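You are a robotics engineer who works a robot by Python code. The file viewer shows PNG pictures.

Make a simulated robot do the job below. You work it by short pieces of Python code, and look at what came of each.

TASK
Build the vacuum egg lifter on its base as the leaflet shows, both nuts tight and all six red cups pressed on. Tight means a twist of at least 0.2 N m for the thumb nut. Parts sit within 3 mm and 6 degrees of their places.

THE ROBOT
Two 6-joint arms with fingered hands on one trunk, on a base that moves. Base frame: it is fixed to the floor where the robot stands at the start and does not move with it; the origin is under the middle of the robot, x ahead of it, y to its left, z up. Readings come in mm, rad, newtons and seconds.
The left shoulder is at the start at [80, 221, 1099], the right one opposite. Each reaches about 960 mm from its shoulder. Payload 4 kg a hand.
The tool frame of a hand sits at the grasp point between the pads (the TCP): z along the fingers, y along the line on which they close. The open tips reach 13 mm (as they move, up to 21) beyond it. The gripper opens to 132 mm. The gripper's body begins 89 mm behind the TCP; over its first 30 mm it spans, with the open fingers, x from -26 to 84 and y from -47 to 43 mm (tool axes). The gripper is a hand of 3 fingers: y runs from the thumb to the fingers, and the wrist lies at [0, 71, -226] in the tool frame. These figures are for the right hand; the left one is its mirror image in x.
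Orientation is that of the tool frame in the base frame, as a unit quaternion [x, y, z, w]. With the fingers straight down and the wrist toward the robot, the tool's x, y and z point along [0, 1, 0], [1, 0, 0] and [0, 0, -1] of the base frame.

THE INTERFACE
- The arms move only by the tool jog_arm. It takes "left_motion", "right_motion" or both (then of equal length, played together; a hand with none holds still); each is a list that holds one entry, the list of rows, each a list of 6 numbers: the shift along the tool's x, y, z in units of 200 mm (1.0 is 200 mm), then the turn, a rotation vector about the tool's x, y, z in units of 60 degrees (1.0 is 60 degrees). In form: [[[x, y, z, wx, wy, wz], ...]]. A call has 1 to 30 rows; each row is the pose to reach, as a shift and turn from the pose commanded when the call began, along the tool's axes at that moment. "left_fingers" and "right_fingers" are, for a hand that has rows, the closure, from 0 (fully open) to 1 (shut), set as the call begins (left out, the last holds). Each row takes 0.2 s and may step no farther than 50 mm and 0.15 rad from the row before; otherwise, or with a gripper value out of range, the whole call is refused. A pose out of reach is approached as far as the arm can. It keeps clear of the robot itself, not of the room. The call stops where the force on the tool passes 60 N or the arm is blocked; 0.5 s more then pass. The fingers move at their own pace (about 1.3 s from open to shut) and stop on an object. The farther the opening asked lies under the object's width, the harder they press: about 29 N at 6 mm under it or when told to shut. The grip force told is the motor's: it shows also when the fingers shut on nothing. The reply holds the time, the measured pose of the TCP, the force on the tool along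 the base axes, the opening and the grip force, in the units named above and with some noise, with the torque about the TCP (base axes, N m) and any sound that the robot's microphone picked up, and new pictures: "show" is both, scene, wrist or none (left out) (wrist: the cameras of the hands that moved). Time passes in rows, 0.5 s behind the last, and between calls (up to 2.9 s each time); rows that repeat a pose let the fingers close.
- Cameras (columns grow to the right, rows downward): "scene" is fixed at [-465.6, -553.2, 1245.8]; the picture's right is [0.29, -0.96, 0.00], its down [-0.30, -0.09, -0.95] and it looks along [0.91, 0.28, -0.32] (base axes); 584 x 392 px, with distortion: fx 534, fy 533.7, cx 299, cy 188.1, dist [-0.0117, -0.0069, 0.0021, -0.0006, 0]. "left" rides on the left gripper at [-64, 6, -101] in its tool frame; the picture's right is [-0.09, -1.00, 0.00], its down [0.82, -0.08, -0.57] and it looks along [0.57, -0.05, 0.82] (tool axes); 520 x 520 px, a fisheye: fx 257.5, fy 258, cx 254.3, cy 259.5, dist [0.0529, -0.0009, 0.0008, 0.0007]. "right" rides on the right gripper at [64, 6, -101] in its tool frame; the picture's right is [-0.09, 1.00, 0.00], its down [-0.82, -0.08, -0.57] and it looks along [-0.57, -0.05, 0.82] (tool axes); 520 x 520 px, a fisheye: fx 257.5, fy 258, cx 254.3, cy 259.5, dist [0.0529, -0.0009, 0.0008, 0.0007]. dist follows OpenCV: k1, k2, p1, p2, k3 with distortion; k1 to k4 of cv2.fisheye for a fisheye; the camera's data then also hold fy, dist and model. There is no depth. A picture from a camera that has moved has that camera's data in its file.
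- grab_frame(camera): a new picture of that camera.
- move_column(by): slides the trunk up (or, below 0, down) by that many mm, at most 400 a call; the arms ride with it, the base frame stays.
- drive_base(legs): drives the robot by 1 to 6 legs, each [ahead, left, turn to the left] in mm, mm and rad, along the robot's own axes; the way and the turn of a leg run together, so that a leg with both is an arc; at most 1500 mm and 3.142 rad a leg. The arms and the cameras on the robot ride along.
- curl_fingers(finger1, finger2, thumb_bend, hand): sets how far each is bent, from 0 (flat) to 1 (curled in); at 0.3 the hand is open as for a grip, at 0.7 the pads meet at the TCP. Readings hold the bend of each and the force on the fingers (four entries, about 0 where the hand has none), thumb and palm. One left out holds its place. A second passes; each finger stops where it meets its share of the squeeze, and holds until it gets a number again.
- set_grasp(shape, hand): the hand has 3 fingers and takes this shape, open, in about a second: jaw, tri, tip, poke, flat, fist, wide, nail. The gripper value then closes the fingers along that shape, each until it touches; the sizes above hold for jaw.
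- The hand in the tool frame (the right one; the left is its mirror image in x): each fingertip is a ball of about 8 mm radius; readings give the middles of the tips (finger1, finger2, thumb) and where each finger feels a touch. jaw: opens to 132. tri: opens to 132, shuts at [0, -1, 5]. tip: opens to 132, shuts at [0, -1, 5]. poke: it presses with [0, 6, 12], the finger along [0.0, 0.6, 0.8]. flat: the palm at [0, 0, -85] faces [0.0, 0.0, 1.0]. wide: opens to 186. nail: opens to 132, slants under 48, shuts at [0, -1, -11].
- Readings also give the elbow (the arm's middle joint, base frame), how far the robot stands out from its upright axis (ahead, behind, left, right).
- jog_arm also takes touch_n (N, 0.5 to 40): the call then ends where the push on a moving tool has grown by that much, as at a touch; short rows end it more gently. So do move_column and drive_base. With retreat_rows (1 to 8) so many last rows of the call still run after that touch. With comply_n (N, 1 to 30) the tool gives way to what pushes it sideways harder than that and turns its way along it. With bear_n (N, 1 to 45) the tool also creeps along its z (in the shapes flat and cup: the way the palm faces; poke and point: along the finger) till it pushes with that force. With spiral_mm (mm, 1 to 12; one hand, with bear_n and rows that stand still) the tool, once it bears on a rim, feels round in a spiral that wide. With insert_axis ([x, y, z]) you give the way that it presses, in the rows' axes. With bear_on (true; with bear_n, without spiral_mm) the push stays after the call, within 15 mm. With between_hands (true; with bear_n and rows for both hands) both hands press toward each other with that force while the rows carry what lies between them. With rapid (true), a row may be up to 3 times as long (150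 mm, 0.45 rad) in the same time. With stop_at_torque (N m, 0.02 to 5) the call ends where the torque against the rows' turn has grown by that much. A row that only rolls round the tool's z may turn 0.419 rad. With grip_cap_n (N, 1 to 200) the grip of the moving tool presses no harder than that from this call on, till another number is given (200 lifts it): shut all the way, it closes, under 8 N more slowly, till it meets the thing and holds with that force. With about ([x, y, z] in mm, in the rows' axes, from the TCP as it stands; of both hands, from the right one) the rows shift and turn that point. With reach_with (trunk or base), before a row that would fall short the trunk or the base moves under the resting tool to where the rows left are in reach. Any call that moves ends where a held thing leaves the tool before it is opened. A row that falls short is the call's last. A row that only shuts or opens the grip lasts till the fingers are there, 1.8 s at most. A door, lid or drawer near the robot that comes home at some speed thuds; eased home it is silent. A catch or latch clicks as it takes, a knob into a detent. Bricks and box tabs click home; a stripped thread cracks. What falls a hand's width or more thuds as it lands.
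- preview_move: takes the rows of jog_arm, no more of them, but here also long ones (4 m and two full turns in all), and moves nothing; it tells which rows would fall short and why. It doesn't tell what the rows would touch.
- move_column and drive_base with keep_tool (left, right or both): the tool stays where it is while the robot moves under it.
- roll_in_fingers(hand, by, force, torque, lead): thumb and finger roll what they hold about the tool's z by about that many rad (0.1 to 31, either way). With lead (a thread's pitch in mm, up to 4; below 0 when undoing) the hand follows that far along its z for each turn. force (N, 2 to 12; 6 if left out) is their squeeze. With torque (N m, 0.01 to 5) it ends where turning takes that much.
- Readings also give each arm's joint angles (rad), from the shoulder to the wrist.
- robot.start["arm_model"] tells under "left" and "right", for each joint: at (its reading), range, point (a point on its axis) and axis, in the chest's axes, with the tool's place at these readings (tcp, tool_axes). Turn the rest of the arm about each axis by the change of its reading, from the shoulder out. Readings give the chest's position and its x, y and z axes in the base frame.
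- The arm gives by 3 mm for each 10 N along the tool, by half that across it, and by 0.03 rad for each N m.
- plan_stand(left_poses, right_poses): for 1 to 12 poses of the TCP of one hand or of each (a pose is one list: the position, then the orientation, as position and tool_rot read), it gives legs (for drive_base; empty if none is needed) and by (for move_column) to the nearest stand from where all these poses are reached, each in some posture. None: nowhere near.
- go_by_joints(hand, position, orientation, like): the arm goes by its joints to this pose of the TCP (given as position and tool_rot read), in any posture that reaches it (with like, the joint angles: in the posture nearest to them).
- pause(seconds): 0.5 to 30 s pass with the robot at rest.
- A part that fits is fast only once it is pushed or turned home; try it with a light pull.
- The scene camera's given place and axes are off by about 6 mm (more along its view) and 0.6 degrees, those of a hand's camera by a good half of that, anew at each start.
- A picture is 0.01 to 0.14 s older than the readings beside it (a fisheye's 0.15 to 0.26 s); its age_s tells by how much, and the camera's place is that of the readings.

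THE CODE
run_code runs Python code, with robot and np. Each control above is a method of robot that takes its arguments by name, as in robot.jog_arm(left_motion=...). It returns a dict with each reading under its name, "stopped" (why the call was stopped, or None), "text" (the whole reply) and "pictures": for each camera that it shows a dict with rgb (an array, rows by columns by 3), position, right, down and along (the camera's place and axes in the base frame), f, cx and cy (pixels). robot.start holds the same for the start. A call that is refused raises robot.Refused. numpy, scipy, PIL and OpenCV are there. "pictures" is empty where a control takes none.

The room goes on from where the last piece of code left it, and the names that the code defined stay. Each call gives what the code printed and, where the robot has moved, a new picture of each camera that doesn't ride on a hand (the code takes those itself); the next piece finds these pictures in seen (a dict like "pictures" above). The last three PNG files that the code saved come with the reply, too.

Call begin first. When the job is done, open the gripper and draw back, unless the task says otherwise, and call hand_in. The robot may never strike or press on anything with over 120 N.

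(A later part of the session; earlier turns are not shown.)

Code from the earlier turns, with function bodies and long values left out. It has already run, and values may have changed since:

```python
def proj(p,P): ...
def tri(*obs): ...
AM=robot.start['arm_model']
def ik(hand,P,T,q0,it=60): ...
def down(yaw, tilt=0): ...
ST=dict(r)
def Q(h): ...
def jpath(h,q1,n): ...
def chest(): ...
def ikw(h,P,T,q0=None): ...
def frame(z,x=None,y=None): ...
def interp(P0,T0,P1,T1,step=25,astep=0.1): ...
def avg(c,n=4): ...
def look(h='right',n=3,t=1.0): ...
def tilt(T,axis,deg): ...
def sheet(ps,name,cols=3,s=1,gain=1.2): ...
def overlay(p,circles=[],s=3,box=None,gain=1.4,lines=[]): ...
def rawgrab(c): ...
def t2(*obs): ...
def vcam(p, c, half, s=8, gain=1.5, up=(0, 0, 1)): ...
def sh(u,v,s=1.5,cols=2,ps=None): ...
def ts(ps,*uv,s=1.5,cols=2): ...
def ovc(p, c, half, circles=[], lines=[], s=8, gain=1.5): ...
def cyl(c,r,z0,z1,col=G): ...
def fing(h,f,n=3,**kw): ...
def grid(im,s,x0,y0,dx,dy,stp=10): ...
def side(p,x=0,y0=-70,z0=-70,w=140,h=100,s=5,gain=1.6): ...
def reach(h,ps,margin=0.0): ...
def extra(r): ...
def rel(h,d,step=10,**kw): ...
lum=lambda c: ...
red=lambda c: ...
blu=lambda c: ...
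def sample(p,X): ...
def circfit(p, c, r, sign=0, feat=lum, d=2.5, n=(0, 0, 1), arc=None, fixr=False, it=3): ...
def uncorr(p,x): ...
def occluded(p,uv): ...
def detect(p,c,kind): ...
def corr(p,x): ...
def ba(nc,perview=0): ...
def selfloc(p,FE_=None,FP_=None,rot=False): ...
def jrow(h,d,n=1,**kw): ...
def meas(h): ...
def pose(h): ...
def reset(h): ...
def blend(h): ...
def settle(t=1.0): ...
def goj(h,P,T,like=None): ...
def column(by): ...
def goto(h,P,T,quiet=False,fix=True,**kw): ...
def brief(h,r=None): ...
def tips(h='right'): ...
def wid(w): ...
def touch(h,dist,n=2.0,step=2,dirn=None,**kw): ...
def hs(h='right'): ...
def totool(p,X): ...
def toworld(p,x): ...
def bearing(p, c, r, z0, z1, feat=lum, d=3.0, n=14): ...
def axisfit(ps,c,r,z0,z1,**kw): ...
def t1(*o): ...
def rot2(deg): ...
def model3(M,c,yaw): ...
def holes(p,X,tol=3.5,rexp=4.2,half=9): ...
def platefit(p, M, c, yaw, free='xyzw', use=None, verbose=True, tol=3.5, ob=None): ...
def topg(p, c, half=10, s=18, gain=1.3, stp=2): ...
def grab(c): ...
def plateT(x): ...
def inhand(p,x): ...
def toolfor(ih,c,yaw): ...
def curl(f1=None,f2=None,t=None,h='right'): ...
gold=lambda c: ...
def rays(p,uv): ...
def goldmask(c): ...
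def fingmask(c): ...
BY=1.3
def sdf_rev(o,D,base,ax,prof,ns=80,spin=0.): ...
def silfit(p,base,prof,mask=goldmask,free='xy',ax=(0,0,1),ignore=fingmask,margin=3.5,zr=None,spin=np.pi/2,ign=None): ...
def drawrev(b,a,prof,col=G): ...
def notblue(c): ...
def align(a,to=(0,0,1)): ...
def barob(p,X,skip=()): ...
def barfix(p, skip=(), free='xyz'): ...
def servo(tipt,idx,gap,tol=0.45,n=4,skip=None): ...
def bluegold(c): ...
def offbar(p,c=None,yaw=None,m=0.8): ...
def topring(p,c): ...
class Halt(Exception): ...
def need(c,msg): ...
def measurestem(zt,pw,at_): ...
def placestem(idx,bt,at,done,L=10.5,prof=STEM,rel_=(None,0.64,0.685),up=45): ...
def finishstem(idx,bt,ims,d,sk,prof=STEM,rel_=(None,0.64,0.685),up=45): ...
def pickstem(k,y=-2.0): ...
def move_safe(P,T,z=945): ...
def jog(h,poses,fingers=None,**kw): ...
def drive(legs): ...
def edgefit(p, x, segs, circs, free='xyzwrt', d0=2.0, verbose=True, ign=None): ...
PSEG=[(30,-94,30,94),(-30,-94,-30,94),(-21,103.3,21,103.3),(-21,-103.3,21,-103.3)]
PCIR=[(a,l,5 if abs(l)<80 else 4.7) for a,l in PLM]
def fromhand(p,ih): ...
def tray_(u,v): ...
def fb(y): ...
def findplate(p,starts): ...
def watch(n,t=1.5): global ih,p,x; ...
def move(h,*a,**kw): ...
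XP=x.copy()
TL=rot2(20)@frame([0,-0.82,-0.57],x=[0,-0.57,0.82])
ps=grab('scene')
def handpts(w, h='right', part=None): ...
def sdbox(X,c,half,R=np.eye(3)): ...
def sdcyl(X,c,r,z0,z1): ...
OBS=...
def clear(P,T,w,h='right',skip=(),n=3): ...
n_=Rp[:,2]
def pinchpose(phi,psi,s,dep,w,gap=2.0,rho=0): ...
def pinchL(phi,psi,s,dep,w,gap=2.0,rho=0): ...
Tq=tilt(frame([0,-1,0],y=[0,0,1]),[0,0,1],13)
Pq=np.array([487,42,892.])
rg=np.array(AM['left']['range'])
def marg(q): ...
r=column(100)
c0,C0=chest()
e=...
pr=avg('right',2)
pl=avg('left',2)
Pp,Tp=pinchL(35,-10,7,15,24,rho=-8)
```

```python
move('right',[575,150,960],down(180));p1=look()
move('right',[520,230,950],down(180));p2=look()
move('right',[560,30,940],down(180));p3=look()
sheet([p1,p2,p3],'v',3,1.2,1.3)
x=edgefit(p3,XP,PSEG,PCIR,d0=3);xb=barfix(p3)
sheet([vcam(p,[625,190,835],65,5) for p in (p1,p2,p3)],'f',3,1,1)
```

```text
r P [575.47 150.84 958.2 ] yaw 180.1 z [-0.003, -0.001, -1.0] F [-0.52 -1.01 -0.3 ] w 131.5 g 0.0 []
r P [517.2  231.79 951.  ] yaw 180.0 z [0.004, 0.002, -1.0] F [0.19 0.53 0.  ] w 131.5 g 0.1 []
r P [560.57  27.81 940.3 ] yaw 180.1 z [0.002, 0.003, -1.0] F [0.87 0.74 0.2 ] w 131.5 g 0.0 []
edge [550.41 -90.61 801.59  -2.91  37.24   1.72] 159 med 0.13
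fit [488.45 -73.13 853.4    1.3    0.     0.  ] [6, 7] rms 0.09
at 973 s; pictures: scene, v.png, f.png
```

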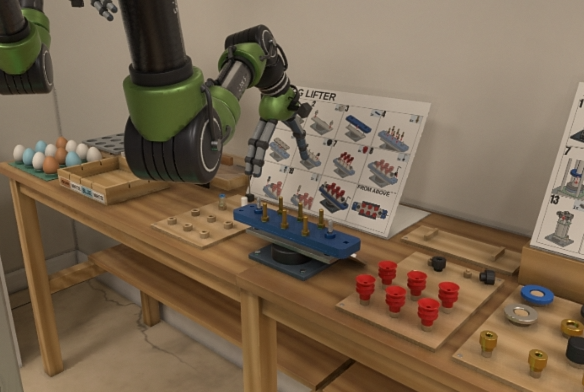

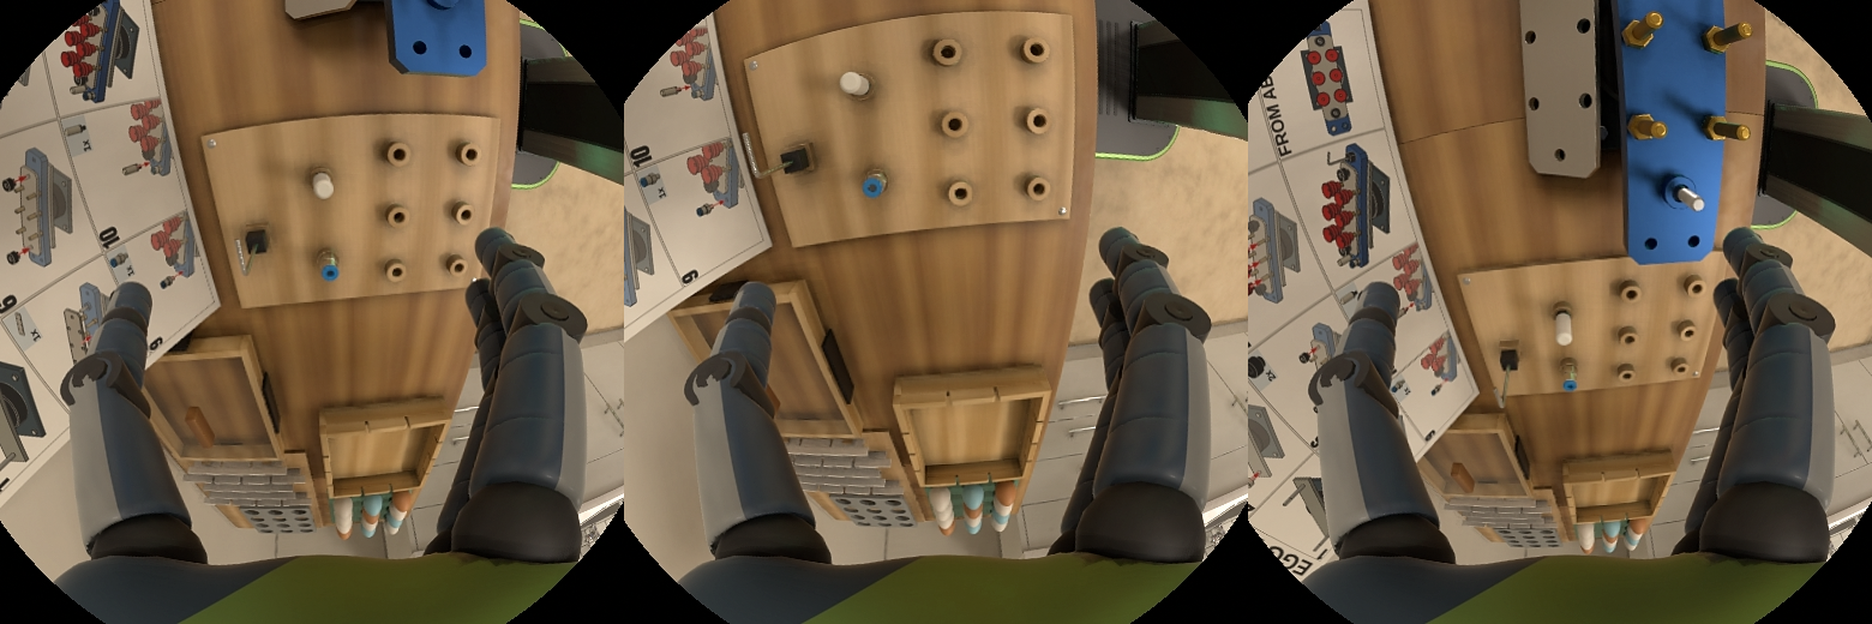

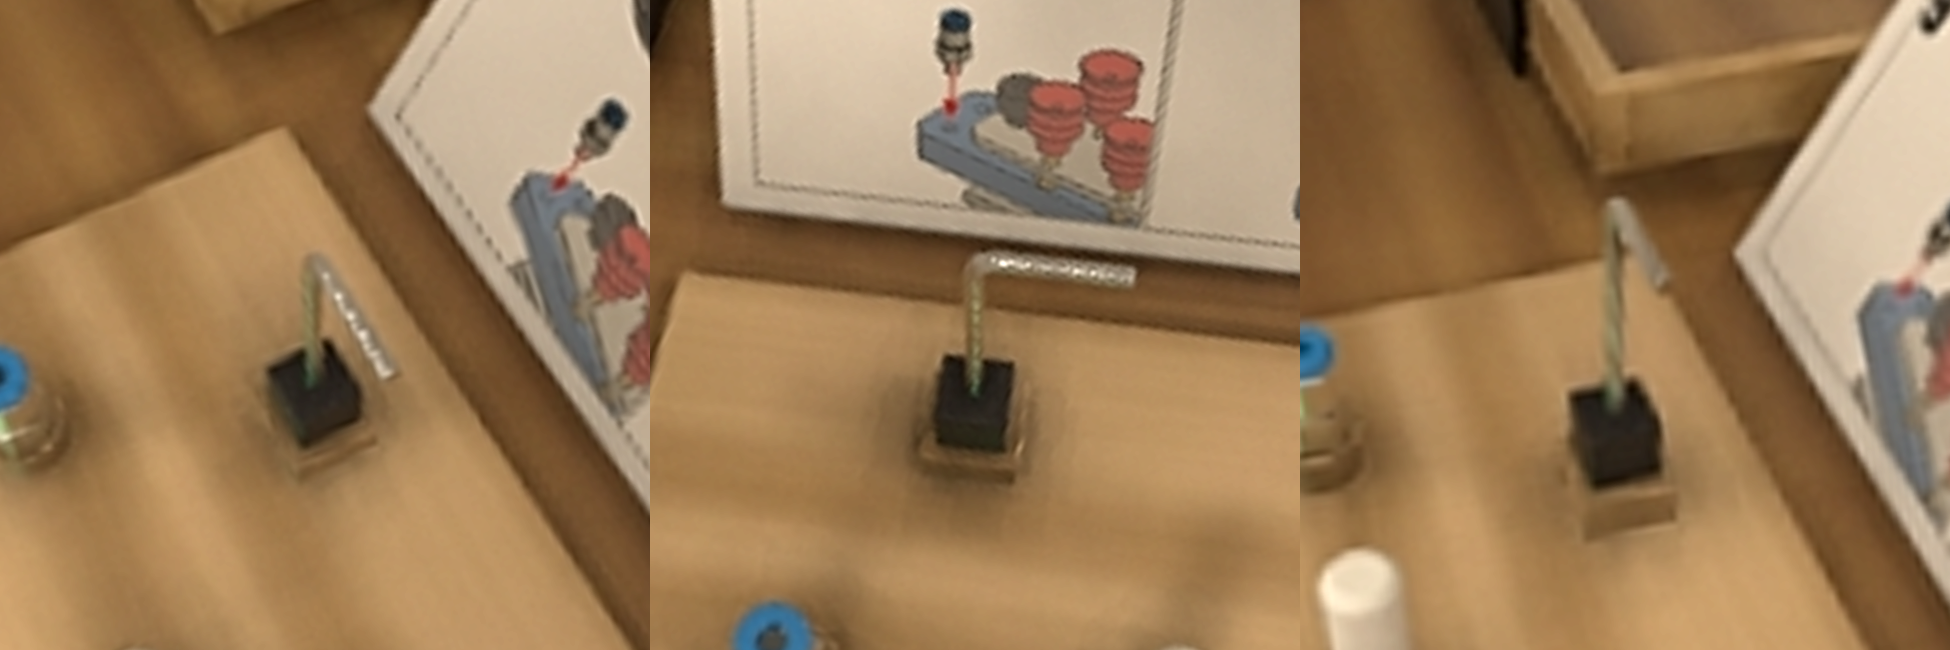

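```python
def vc2(p,c,half,s,i,j,up=(0,0,1)):
    c=np.array(c,float);d=c-p['position'];d/=np.linalg.norm(d);U=np.cross(d,up);U/=np.linalg.norm(U);Vv=np.cross(d,U)
    return (p,*proj(p,c+(i/s-half)*U+(j/s-half)*Vv)[0])
c=[625,190,835];FE={}
for nm,pts in (('bend',[(317,260),(327,262),(316,206)]),('tip',[(391,374),(485,277),(365,283)]),('top',[(313,383),(325,392),(315,408)])):
    FE[nm]=tri(*[vc2(p,c,65,5,*q) for p,q in zip((p1,p2,p3),pts)]);print(nm,FE[nm])
PLT=(p1,p2,p3)
OBS['feel']=lambda X:np.minimum(sdcyl(X,FE['top'][0],12,786,815),sdbox(X,[FE['bend'][0][0],(FE['bend'][0][1]+FE['tip'][0][1])/2,835],[3,17,FE['bend'][0][2]+2-835]))
XP=x.copy();XP[:3]=(x[:3]+np.array([550.05,-90.17,800.95]))/2;Rp=plateT(XP);u_=-Rp[:,0];v_=Rp[:,1];n_=Rp[:,2]
Pp,Tp=pinchL(35,-10,7,15,24,rho=-8);print(Pp,clear(Pp,Tp,24,'left',n=6))
for k in (10,20,30): print(k,clear(Pp+v_*k,Tp,24,'left',n=4))
for k in (10,20,40,80): print(k,clear(Pp+v_*25-Tp[:,2]*k,Tp,24,'left',n=4),clear(Pp+v_*25+np.array([0.2,0,1])*k,Tp,24,'left',n=2))
```

```text
bend (array([622.57, 189.04, 864.99]), [0.4, 0.7, 0.7])
tip (array([622.62, 161.72, 867.92]), [0.2, 1.1, 1.0])
top (array([621.68, 189.28, 812.52]), [0.3, 0.9, 1.1])
[549.4   -9.99 808.42] [(4.9, 't', 'table'), (16.1, 'b', 'sil'), (18.1, 't', 'basebar'), (19.7, 't', 'ltray'), (20.4, 'b', 'bar'), (22.1, 't', 'bar')]
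10 [(4.8, 't', 'table'), (10.5, 'b', 'sil'), (11.7, 't', 'ltray'), (20.2, 't', 'basebar')]
20 [(4.3, 'b', 'sil'), (4.8, 't', 'table'), (5.4, 't', 'ltray'), (18.7, 't', 'sil')]
30 [(-0.5, 'b', 'sil'), (3.3, 't', 'ltray'), (4.8, 't', 'table'), (9.3, 't', 'sil')]
10 [(2.5, 'b', 'sil'), (8.7, 't', 'ltray'), (9.3, 't', 'sil'), (10.5, 't', 'table')] [(10.6, 'b', 'sil'), (13.8, 't', 'ltray')]
20 [(1.7, 'b', 'sil'), (6.8, 't', 'sil'), (13.4, 't', 'ltray'), (16.2, 't', 'table')] [(17.6, 'b', 'sil'), (21.8, 't', 'bar')]
40 [(2.3, 't', 'sil'), (11.8, 'b', 'sil'), (22.6, 'b', 'feel'), (23.0, 't', 'ltray')] [(21.0, 't', 'bar'), (29.5, 't', 'basebar')]
80 [(2.5, 't', 'sil'), (24.7, 'b', 'feel'), (39.0, 't', 'bar'), (40.1, 't', 'feel')] [(36.1, 't', 'bar'), (49.2, 'f1', 'stem0')]
at 973 s; pictures: none, as the robot has not moved
```

```python
move('right',[540,-130,975],down(180))
Pa,Ta=pinchL(41,-10,7,-11,24,gap=-6,rho=-8)
Ph=Pa+np.array([0.1,0,1])*110
qh,e=ikw('left',Ph,Ta,[-0.28,0.3,0,1.2,0.35,-1.8,-1.1]);print(Ph,qh,e)
ps=jpath('left',qh,24)
for P,T in ps[::2]+[ps[-1]]: print(P,np.round(T[:,2],2),clear(P,T,24,'left',n=1))
print(clear(Pa,Ta,24,'left',n=5))
```

```text
Traceback (most recent call last):
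  File "code130", line 1, in <module>
    move('right',[540,-130,975],down(180))
    ~~~~^^^^^^^^^^^^^^^^^^^^^^^^^^^^^^^^^^
  File "code110", line 4, in move
    r=_move(h,*a,**kw)
  File "code28", line 15, in move
    if not ok: raise Exception('out of reach at row %d of %d q=%s'%(i,len(ps),q))
               ^^^^^^^^^^^^^^^^^^^^^^^^^^^^^^^^^^^^^^^^^^^^^^^^^^^^^^^^^^^^^^^^^^
Exception: out of reach at row 6 of 7 q=[-0.12 -0.05  0.    2.13 -0.08 -1.38 -3.  ]
at 973 s; pictures: none, as the robot has not moved
```

```python
move('right',[540,-130,975],down(165))
Pa,Ta=pinchL(41,-10,7,-11,24,gap=-6,rho=-8)
Ph=Pa+np.array([0.1,0,1])*110
qh,e=ikw('left',Ph,Ta,[-0.28,0.3,0,1.2,0.35,-1.8,-1.1]);print(Ph,qh,e)
ps=jpath('left',qh,24)
for P,T in ps[::2]+[ps[-1]]: print(P,np.round(T[:,2],2),clear(P,T,24,'left',n=1))
print(clear(Pa,Ta,24,'left',n=5))
```

```text
r P [ 539.33 -130.61  973.1 ] yaw 165.1 z [-0.003, -0.0, -1.0] F [ 0.58 -0.06 -1.4 ] w 131.5 g 0.0 []
[566.27  13.79 923.71] [-0.26  0.45  0.    1.19  0.28 -2.01 -1.08] 0.08250631489742388
[ 551.26  490.43 1226.4 ] [ 0.36 -0.73 -0.58] [(301.7, 't', 'leaf')]
[ 577.45  453.51 1208.96] [ 0.28 -0.81 -0.52] [(266.6, 't', 'leaf')]
[ 601.09  413.83 1190.7 ] [ 0.21 -0.86 -0.46] [(230.5, 't', 'leaf')]
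[ 621.63  371.65 1171.04] [ 0.15 -0.9  -0.41] [(198.8, 't', 'leaf')]
[ 638.4   327.32 1149.48] [ 0.09 -0.93 -0.36] [(172.3, 't', 'leaf')]
[ 650.66  281.35 1125.63] [ 0.05 -0.94 -0.34] [(151.4, 't', 'leaf')]
[ 657.62  234.45 1099.26] [ 0.02 -0.94 -0.33] [(136.4, 't', 'leaf')]
[ 658.59  187.57 1070.38] [-0.01 -0.94 -0.35] [(127.5, 't', 'leaf')]
[ 653.05  141.87 1039.19] [-0.05 -0.92 -0.38] [(123.8, 'b', 'leaf')]
[ 640.76   98.71 1006.12] [-0.08 -0.9  -0.44] [(103.7, 't', 'feel')]
[621.86  59.51 971.82] [-0.12 -0.85 -0.51] [(81.8, 't', 'feel')]
[596.94  25.67 937.11] [-0.17 -0.79 -0.59] [(84.4, 't', 'feel')]
[582.52  11.15 919.9 ] [-0.19 -0.75 -0.63] [(66.9, 't', 'stem0')]
[(10.7, 't', 'table'), (15.5, 't', 'ltray'), (19.6, 'b', 'sil'), (23.8, 't', 'sil'), (26.4, 't', 'basebar')]
at 976 s; pictures: scene
```

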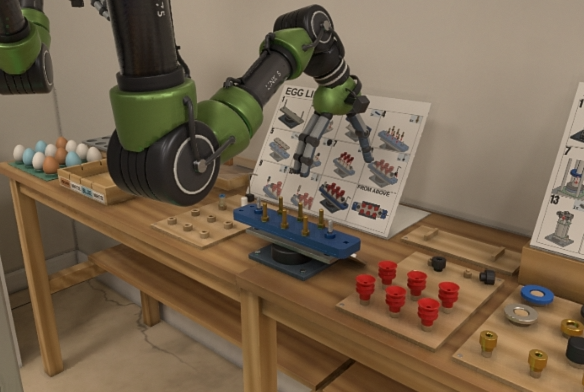

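```python
def chk(h,wps,w,q0=None,skip=()):
    q=Q(h) if q0 is None else q0;rg_=np.array(AM[h]['range'])
    for (P0,T0),(P1,T1) in zip(wps[:-1],wps[1:]):
        cl=[];mg=[]
        for P,T in interp(P0,T0,P1,T1,5,0.03):
            q,e=ikw(h,P,T,q);mg.append(float(np.minimum(q-rg_[:,0],rg_[:,1]-q)[[0,1,3,4,5,6]].min()) if e<3e-3 else -1);cl+=clear(P,T,w,h,skip,n=3)
        d={}
        for c_,k,o in sorted(cl): d.setdefault(o,(c_,k))
        print('to',P1,'margin %.2f'%min(mg),list(d.items())[:4])
    return q
def up(PT,d): return PT[0]+np.array(d,float),PT[1]
W0=up(pinchL(28,-10,7,-11,24,gap=-6,rho=-8),[8,0,100]);W1=up(pinchL(35,-10,7,-11,24,gap=-6,rho=-8),[4,0,35]);W2=pinchL(38,-10,7,-11,24,gap=-6,rho=-8)
W3=pinchL(38,-10,7,-8,24,gap=2,rho=-8);W4=pinchL(35,-10,7,15,24,gap=2,rho=-8)
qh,e=ikw('left',*W0,[-0.28,0.3,0,1.2,0.35,-1.8,-1.1]);print(qh,e)
chk('left',[W0,W1,W2,W3,W4],24,qh)
fing('left',wid(24),n=3,grip_cap_n=10)
ps=jpath('left',qh,26);print(min(clear(P,T,24,'left',n=1)[0] for P,T in ps))
r=jog('left',ps);brief('left',r);goto('left',*W0);print(Q('left'));hs('left')
pr=avg('right',2);pl=avg('left',2);sheet([pr,pl],'v',2,1.8,1.2)
```

```text
[-0.18  0.36  0.    1.24  0.46 -1.95 -1.08] 1.0618778692709222e-06
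to [559.53  15.75 849.71] margin 0.07 [('bar', (21.9, 't')), ('basebar', (30.9, 't')), ('stem0', (42.6, 'f1')), ('stud0', (55.3, 't'))]
to [555.41  14.76 814.23] margin 0.21 [('table', (10.9, 't')), ('ltray', (12.8, 't')), ('sil', (14.3, 'b')), ('bar', (21.5, 't'))]
to [550.42  11.99 807.87] margin 0.31 [('table', (4.6, 't')), ('ltray', (7.0, 't')), ('sil', (8.7, 'b'))]
to [549.4   -9.99 808.42] margin 0.33 [('table', (4.6, 't')), ('ltray', (8.2, 't')), ('sil', (10.3, 'b')), ('basebar', (18.1, 't'))]
(47.9, 't', 'bar')
l P [564.77  18.08 910.6 ] yaw 314.8 z [-0.141, -0.864, -0.484] F [ 0.39 -0.37 -0.5 ] w 23.2 g 0.1 []
l P [562.77  16.92 915.7 ] yaw 314.8 z [-0.139, -0.864, -0.483] F [-0.29 -0.8  -0.1 ] w 23.2 g 0.0 
[-0.18  0.35  0.    1.26  0.46 -1.96 -1.07]
  w 23.2 g 0.0 ff [0.0, 0.0, 0.0, 0.1, 0.1, 0.0] tips [[-11.6, 18.7, 4.3], [11.8, 19.7, 5.6], [-0.1, -20.7, 4.0]] F [-0.29 -0.8  -0.1 ] Tq [ 0.03 -0.02  0.02]
at 989 s; pictures: scene, v.png
```

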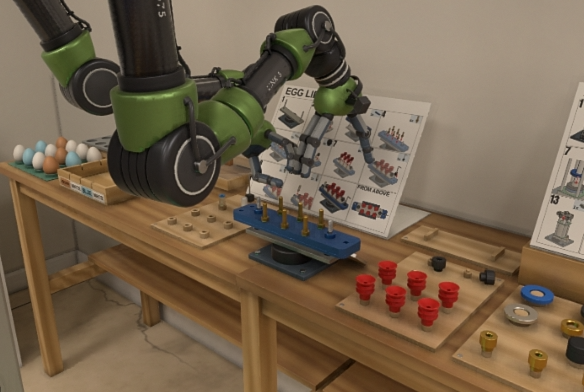

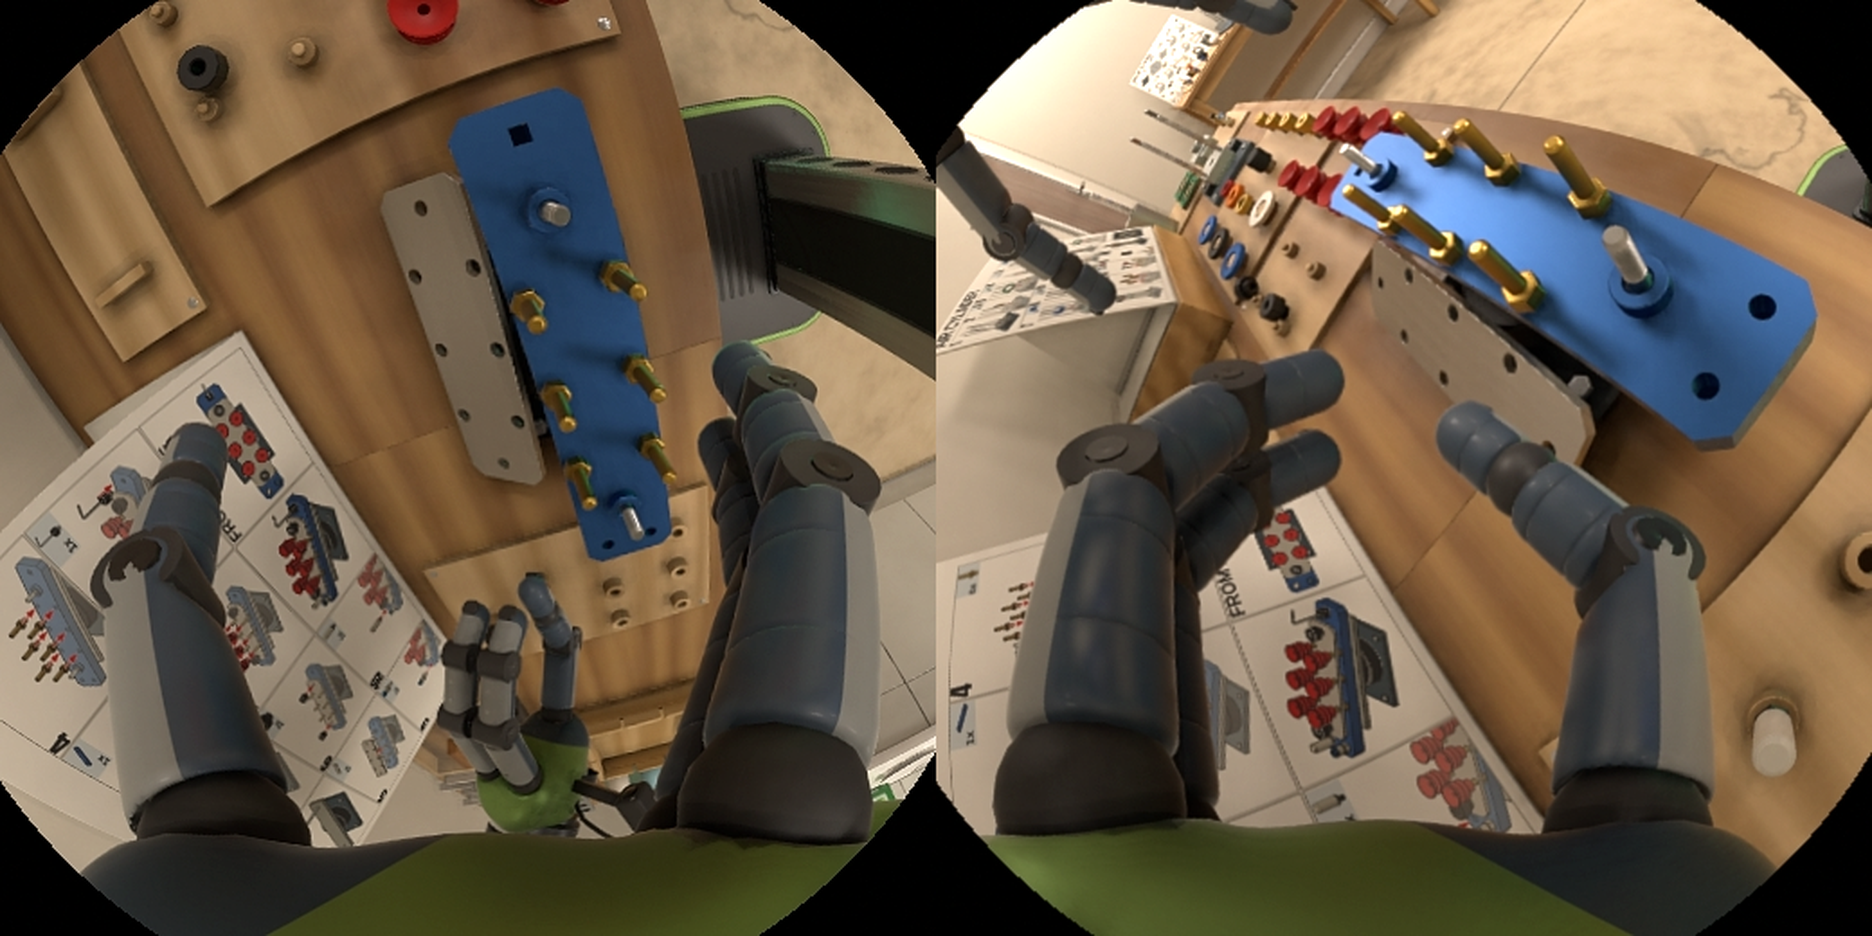

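```python
def plines(x,col=(0,255,0),zs=(0,)):
    R=plateT(x);o=np.array([[30,-94],[30,94],[21,103.3],[-21,103.3],[-30,94],[-30,-94],[-21,-103.3],[21,-103.3],[30,-94]],float)
    return [(np.c_[o,np.full(len(o),z)]@R.T+x[:3],col) for z in zs]
def pcirc(x,col=(0,255,0)):
    R=plateT(x);return [(x[:3]+R@[a,l,0],r,R[:,2],col) for a,l,r in PCIR]
def both(c,half=45,s=10,x=None,name='v'):
    global pr,pl
    x=XP if x is None else x
    pr=avg('right',2);pl=avg('left',2);cs=[(t,8.3,None,(255,255,0)) for t in tips('left')]+pcirc(x)
    sheet([ovc(p,c,half,cs,plines(x,zs=(0,-6)),s,1.3) for p in (pr,pl)],name,2,1,1)
def gm(h,PT,n=3,step=8):
    r=move(h,*PT,step=step,astep=0.04,touch_n=n,quiet=True);need(not r['stopped'],'touch '+str(r['stopped']));settle(0.8);brief(h)
gm('left',W1);both([553,10,815],60,7)
```

```text
l P [558.3   17.05 848.4 ] yaw 308.2 z [-0.195, -0.801, -0.566] F [-0.43  0.46 -0.4 ] w 23.2 g 0.1
at 992 s; pictures: scene, v.png
```

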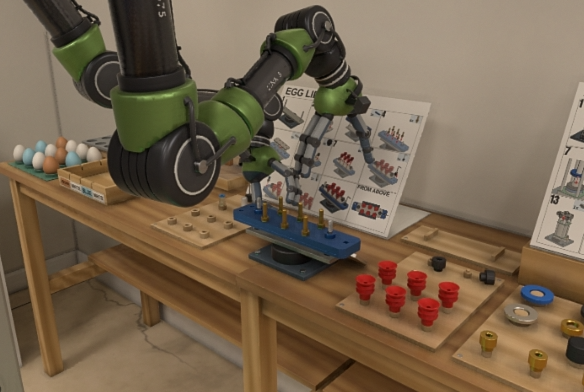

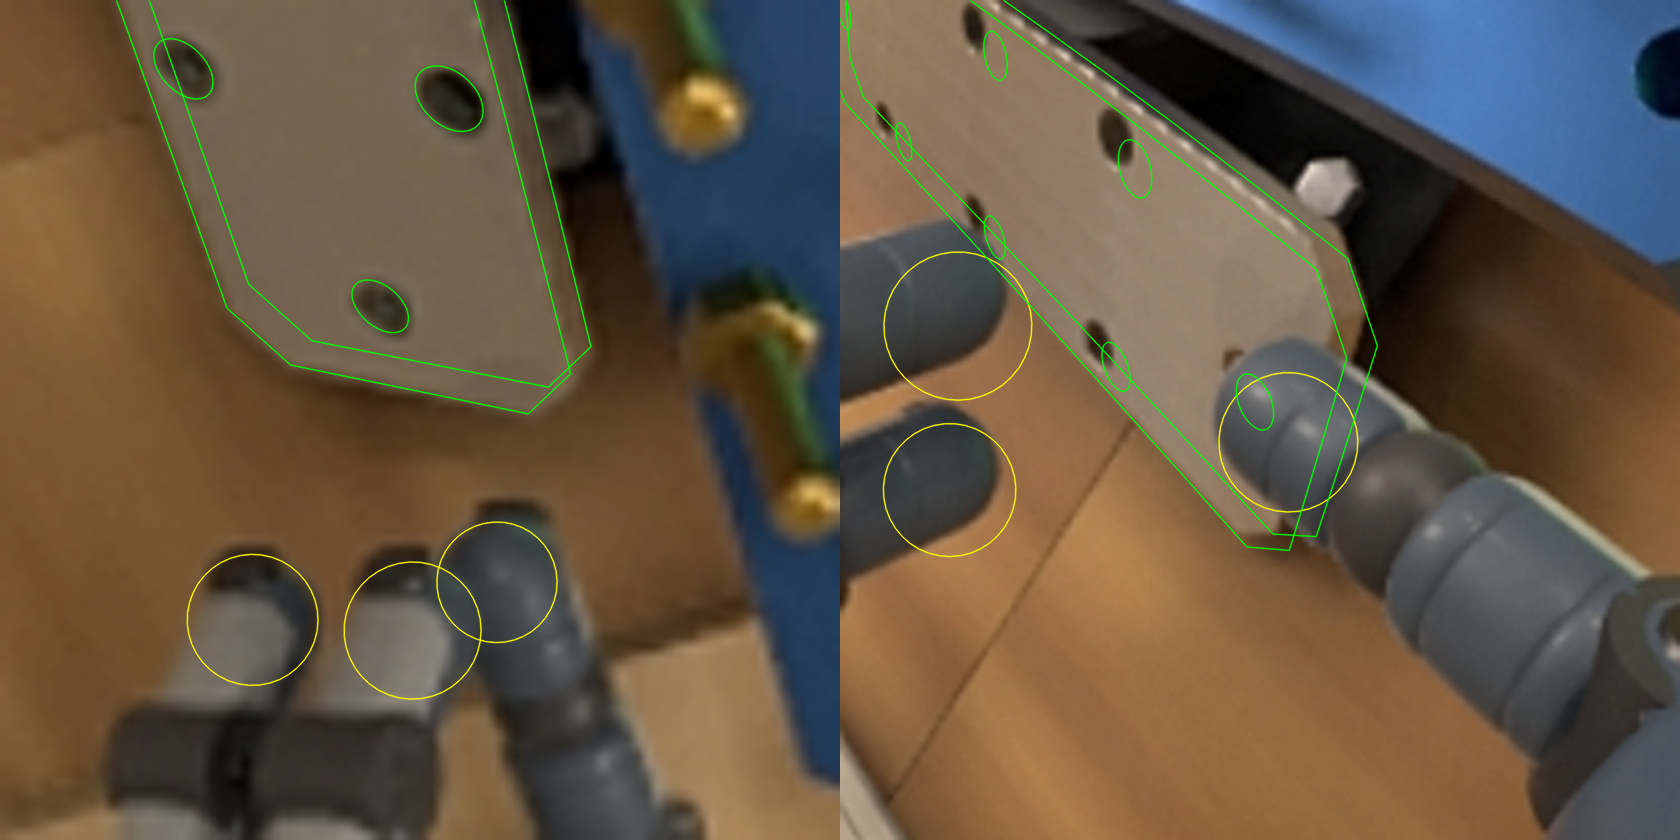

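```python
W2=pinchL(38,-10,7,-13,24,gap=-6,rho=-8);W3=pinchL(38,-10,7,-9,24,gap=2,rho=-8)
gm('left',W2,n=2.5,step=5);gm('left',W3,n=2.5,step=3);print(W3[0]);hs('left');both([553,10,805],45,9)
```

```text
l P [555.65  16.58 815.2 ] yaw 305.1 z [-0.223, -0.765, -0.604] F [-0.17  0.36  0.  ] w 23.2 g 0.0 
l P [551.1   13.58 808.  ] yaw 305.2 z [-0.222, -0.765, -0.604] F [ 0.34 -0.5  -0.5 ] w 23.2 g 0.1 
[550.47  12.99 807.87]
  w 23.2 g 0.1 ff [0.0, 0.1, 0.0, 0.0, 0.1, 0.0] tips [[-11.6, 18.7, 4.3], [11.8, 19.7, 5.6], [-0.1, -20.7, 4.0]] F [ 0.34 -0.5  -0.5 ] Tq [-0.04  0.03  0.02]
at 997 s; pictures: scene, v.png
```

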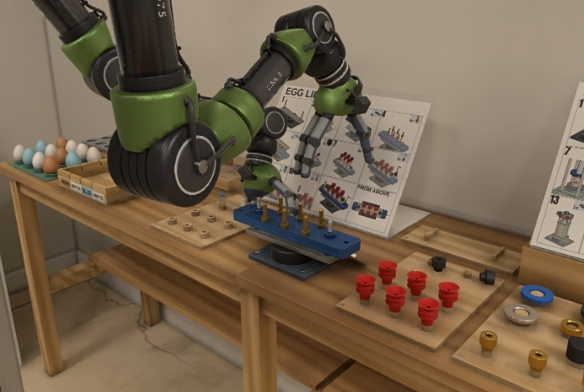

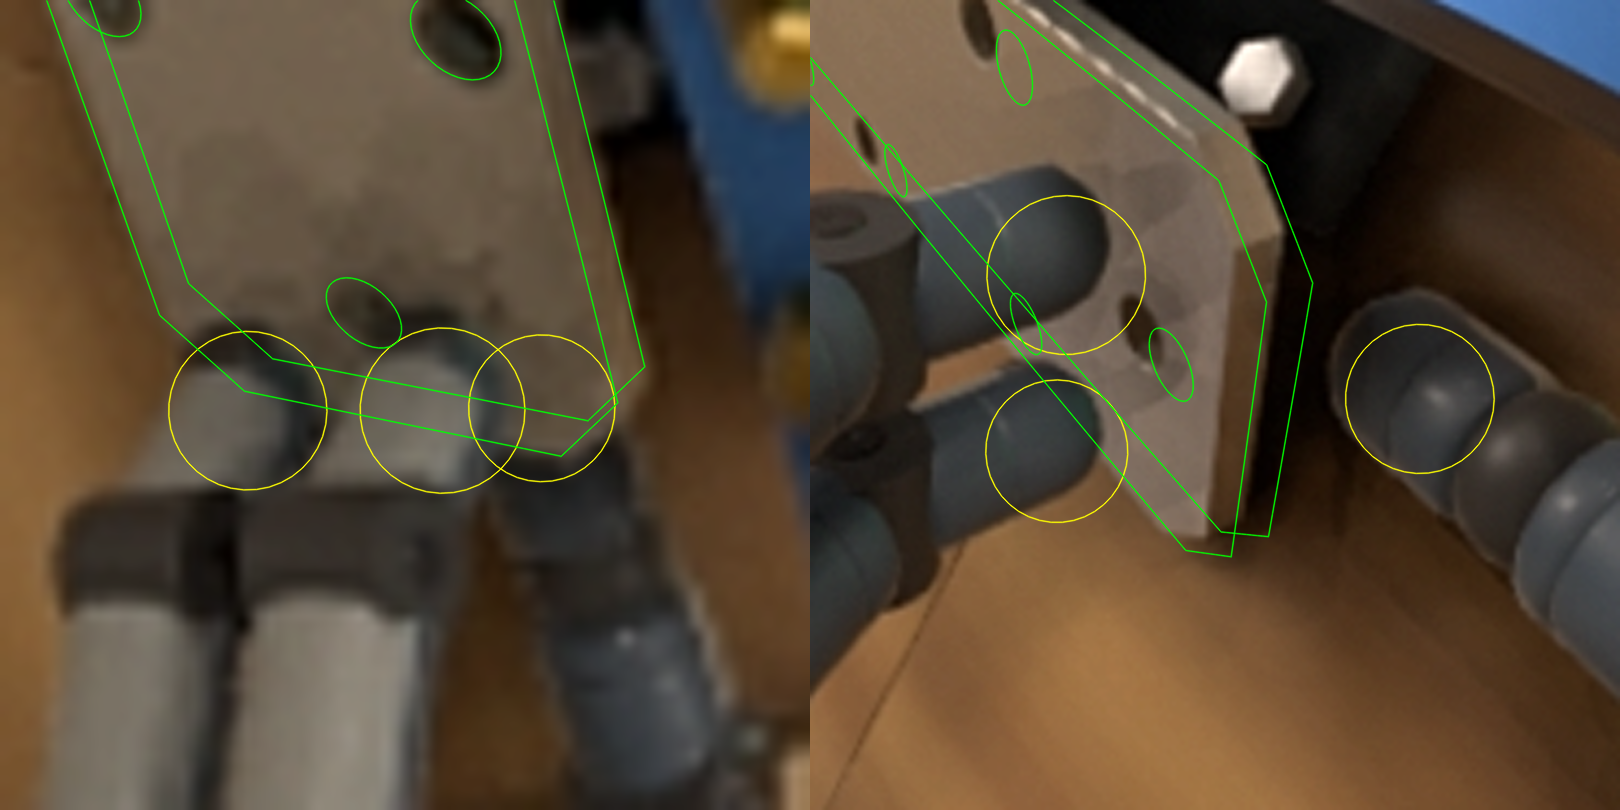

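```python
W4=pinchL(33,-10,6,15,24,gap=2.2,rho=-6);print(W4[0],clear(*W4,24,'left',n=4))
gm('left',W4,n=2,step=3);hs('left');both([553,0,805],45,9)
x=edgefit(pr,XP,PSEG,PCIR,d0=3)
print((tips('left')-XP[:3])@Rp)
```

```text
[550.71  -9.38 807.56] [(4.4, 't', 'table'), (11.4, 'b', 'sil'), (17.9, 't', 'ltray'), (19.0, 't', 'basebar')]
l P [549.99  -3.93 808.  ] yaw 309.7 z [-0.208, -0.807, -0.552] F [0.99 1.67 0.2 ] w 23.2 g 0.1 ["stopped in row 8 (left hand): the force on the tool changed by as much as was asked; the commanded pose now lies on the row's line, as far along as the tool got"]
Traceback (most recent call last):
  File "code135", line 2, in <module>
    gm('left',W4,n=2,step=3);hs('left');both([553,0,805],45,9)
    ~~^^^^^^^^^^^^^^^^^^^^^^
  File "code133", line 12, in gm
    r=move(h,*PT,step=step,astep=0.04,touch_n=n,quiet=True);need(not r['stopped'],'touch '+str(r['stopped']));settle(0.8);brief(h)
                                                            ~~~~^^^^^^^^^^^^^^^^^^^^^^^^^^^^^^^^^^^^^^^^^^^^^
  File "code72", line 5, in need
    if not c: raise Halt(msg)
              ^^^^^^^^^^^^^^^
Halt: touch stopped in row 8 (left hand): the force on the tool changed by as much as was asked; the commanded pose now lies on the row's line, as far along as the tool got
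at 999 s; pictures: scene
```

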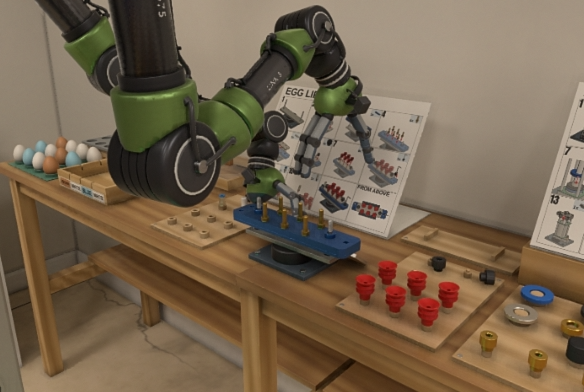

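```python
settle(1.0);hs('left');print(ST['left_touch'] if 'left_touch' in ST else [k for k in ST if k.startswith('left')]);both([553,0,805],45,9)
x=edgefit(pr,XP,PSEG,PCIR,d0=3)
print((tips('left')-XP[:3])@Rp);sheet([pr,pl],'w',2,1.8,1.3)
```

```text
w 24.2 g 0.1 ff [0.0, 0.0, 0.0, 0.0, 1.2, 0.0] tips [[-11.6, 18.7, 4.3], [11.8, 19.7, 5.6], [-0.5, -20.9, 4.0]] F [-0.11  0.72 -0.4 ] Tq [ 0.02 -0.    0.  ]
[None, None, [-4.7, -23.6, 14.5]]
edge [549.89 -90.42 802.    -2.74  37.31   1.77] 230 med 0.15
[[-16.57  70.99  13.55]
 [  6.62  73.49  16.06]
 [ -6.2   94.75 -18.37]]
at 1000 s; pictures: scene, v.png, w.png
```

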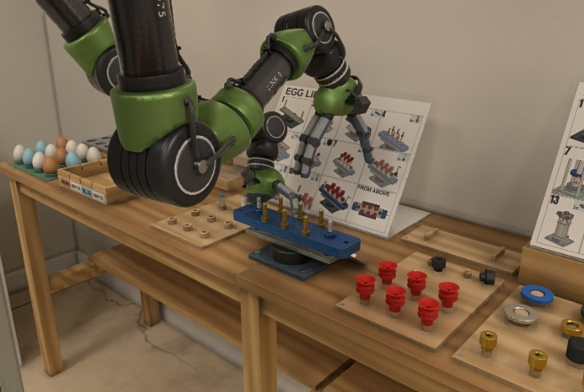

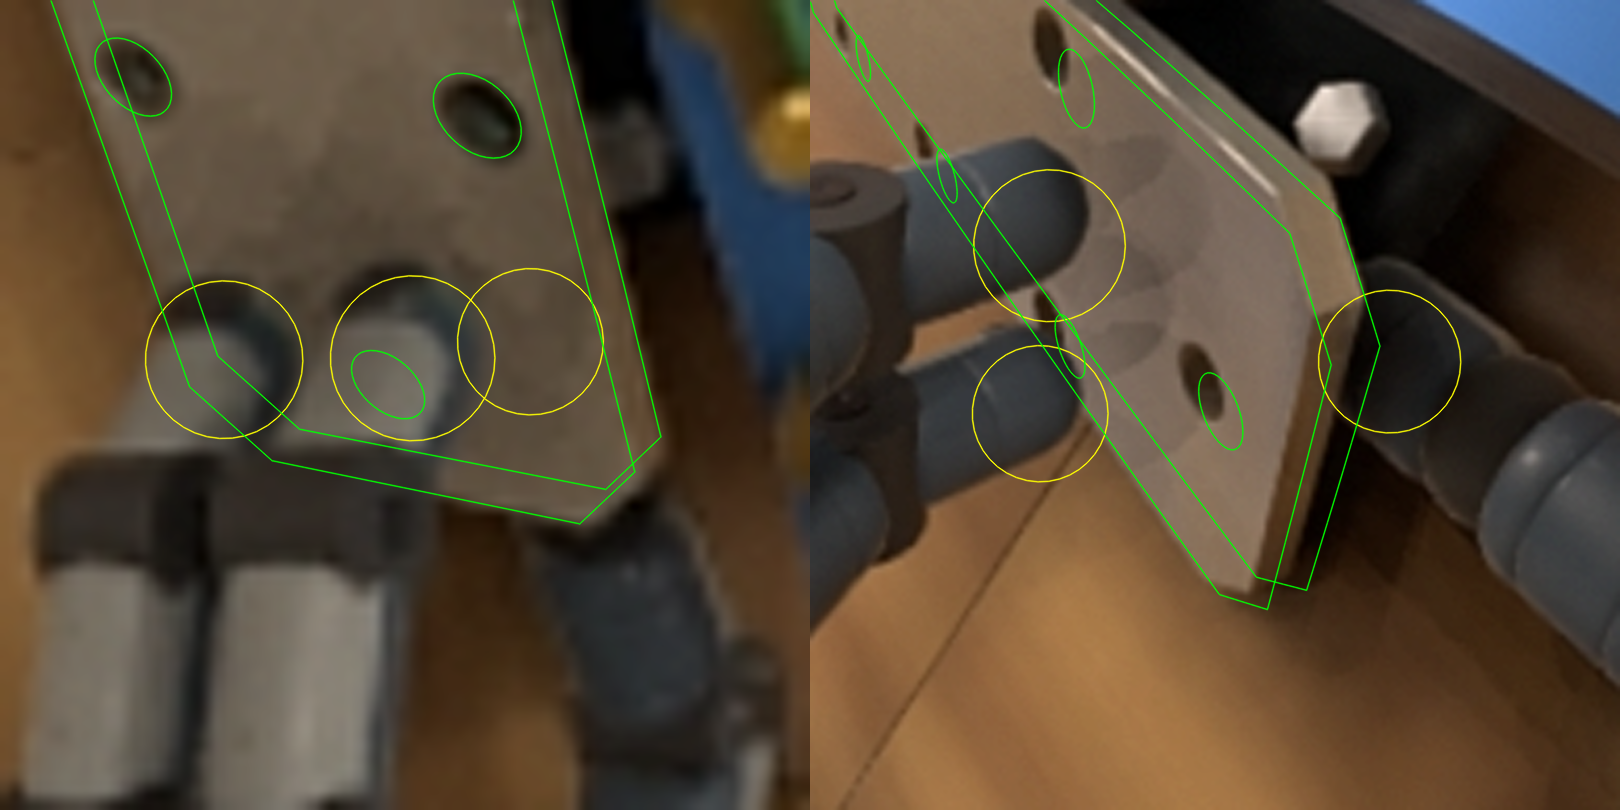

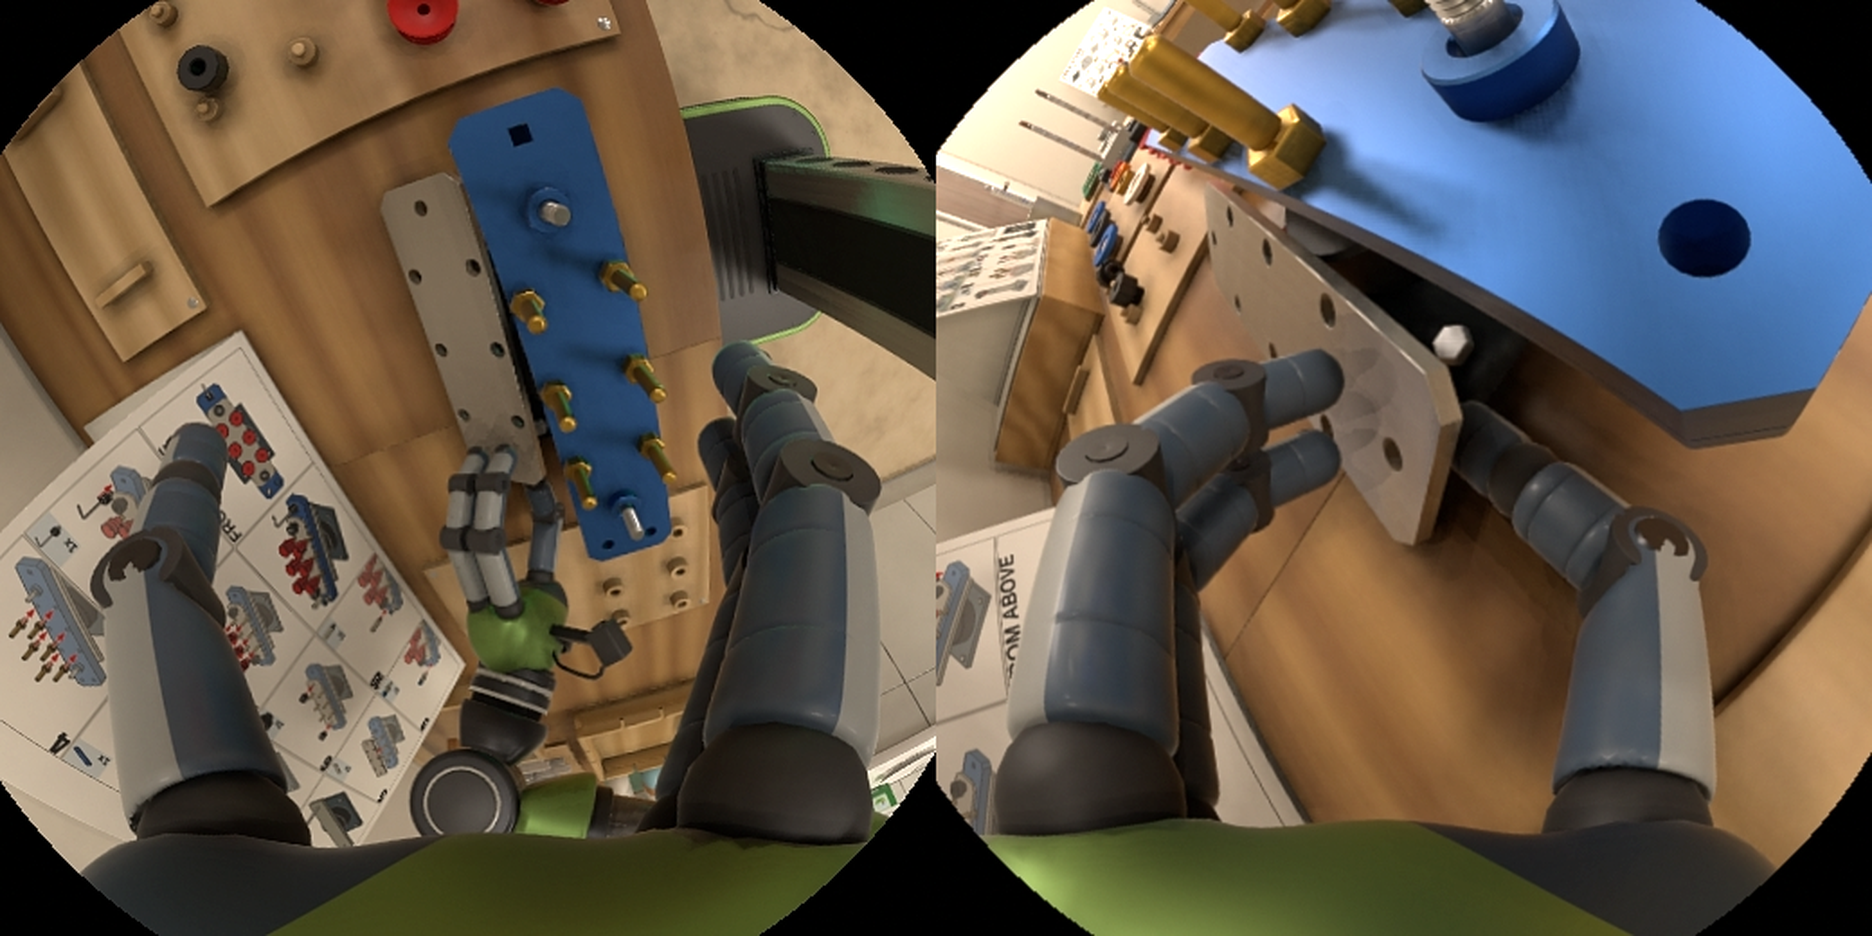

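```python
P,T=pose('left');print(P+T@np.array([-4.7,-23.6,14.5]))
OBS['foot']=lambda X:sdbox(X,[487,-73,782],[48,71,4],rot2(BY))
gm('left',(P+n_*2.6+u_*1.0+v_*0.5,T),n=2.5,step=2);P,T=pose('left');hs('left')
gm('left',(P-v_*5.5,T),n=2.5,step=2);hs('left');print((tips('left')-XP[:3])@Rp,ST['left_touch'])
both([553,0,805],45,9)
```

```text
[531.87  -2.54 784.77]
l P [550.55  -1.35 810.1 ] yaw 310.8 z [-0.203, -0.813, -0.545] F [ 0.3  -0.41 -0.2 ] w 24.2 g 0.1 
  w 24.2 g 0.1 ff [0.1, 0.0, 0.0, 0.1, 0.0, 0.1] tips [[-11.6, 18.7, 4.3], [11.8, 19.7, 5.6], [-0.1, -22.1, 4.5]] F [ 0.3  -0.41 -0.2 ] Tq [ 0.01 -0.04 -0.02]
l P [551.85  -3.18 808.9 ] yaw 310.7 z [-0.204, -0.812, -0.546] F [ 0.39  1.29 -0.9 ] w 24.7 g 0.1 ["stopped in row 3 (left hand): the force on the tool changed by as much as was asked; the commanded pose now lies on the row's line, as far along as the tool got"]
Traceback (most recent call last):
  File "code137", line 4, in <module>
    gm('left',(P-v_*5.5,T),n=2.5,step=2);hs('left');print((tips('left')-XP[:3])@Rp,ST['left_touch'])
    ~~^^^^^^^^^^^^^^^^^^^^^^^^^^^^^^^^^^
  File "code133", line 12, in gm
    r=move(h,*PT,step=step,astep=0.04,touch_n=n,quiet=True);need(not r['stopped'],'touch '+str(r['stopped']));settle(0.8);brief(h)
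                                                            ~~~~^^^^^^^^^^^^^^^^^^^^^^^^^^^^^^^^^^^^^^^^^^^^^
  File "code72", line 5, in need
    if not c: raise Halt(msg)
              ^^^^^^^^^^^^^^^
Halt: touch stopped in row 3 (left hand): the force on the tool changed by as much as was asked; the commanded pose now lies on the row's line, as far along as the tool got
at 1003 s; pictures: scene
```

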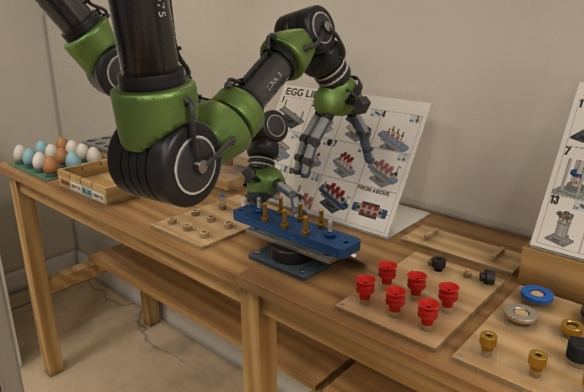

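```python
settle(0.6);print((tips('left')-XP[:3])@Rp,ST['left_touch'])
P,T=pose('left');gm('left',(P+u_*4.0+v_*2.5+n_*0.5,T),n=2.5,step=2);hs('left');print((tips('left')-XP[:3])@Rp,ST['left_touch'])
fing('left',wid(19),n=3);settle(0.6);hs('left');print((tips('left')-XP[:3])@Rp,ST['left_touch'])
both([553,0,805],45,9);x=edgefit(pr,XP,PSEG,PCIR,d0=3)
```

```text
[[-17.37  71.77  16.71]
 [  5.82  74.27  19.22]
 [ -6.52  95.85 -16.44]] [None, None, [-4.7, -22.9, 15.2]]
l P [548.87  -2.47 812.8 ] yaw 310.8 z [-0.203, -0.813, -0.545] F [-0.08  0.18  1.1 ] w 24.2 g 0.0 
  w 24.2 g 0.0 ff [0.0, 0.1, 0.0, 0.0, 0.2, 0.1] tips [[-11.6, 18.7, 4.3], [11.8, 19.7, 5.6], [-0.3, -20.7, 3.9]] F [-0.08  0.18  1.1 ] Tq [ 0.03 -0.03  0.01]
[[-21.68  73.13  17.67]
 [  1.51  75.62  20.18]
 [-11.12  96.87 -14.03]] [None, None, [-4.7, -22.9, 15.2]]
  w 19.1 g 0.0 ff [0.0, 0.0, 0.1, 0.1, 0.0, 0.0] tips [[-11.3, 17.1, 5.2], [12.0, 17.7, 5.0], [-0.2, -18.9, 4.4]] F [ 0.08 -0.18  0.5 ] Tq [-0.03  0.01  0.01]
[[-21.22  73.31  15.88]
 [  1.56  77.24  18.85]
 [-10.9   95.5  -12.78]] [None, None, [-4.7, -22.9, 15.2]]
edge [551.29 -88.58 797.15  -2.36  34.94   1.7 ] 75 med 0.29
at 1008 s; pictures: scene, v.png
```

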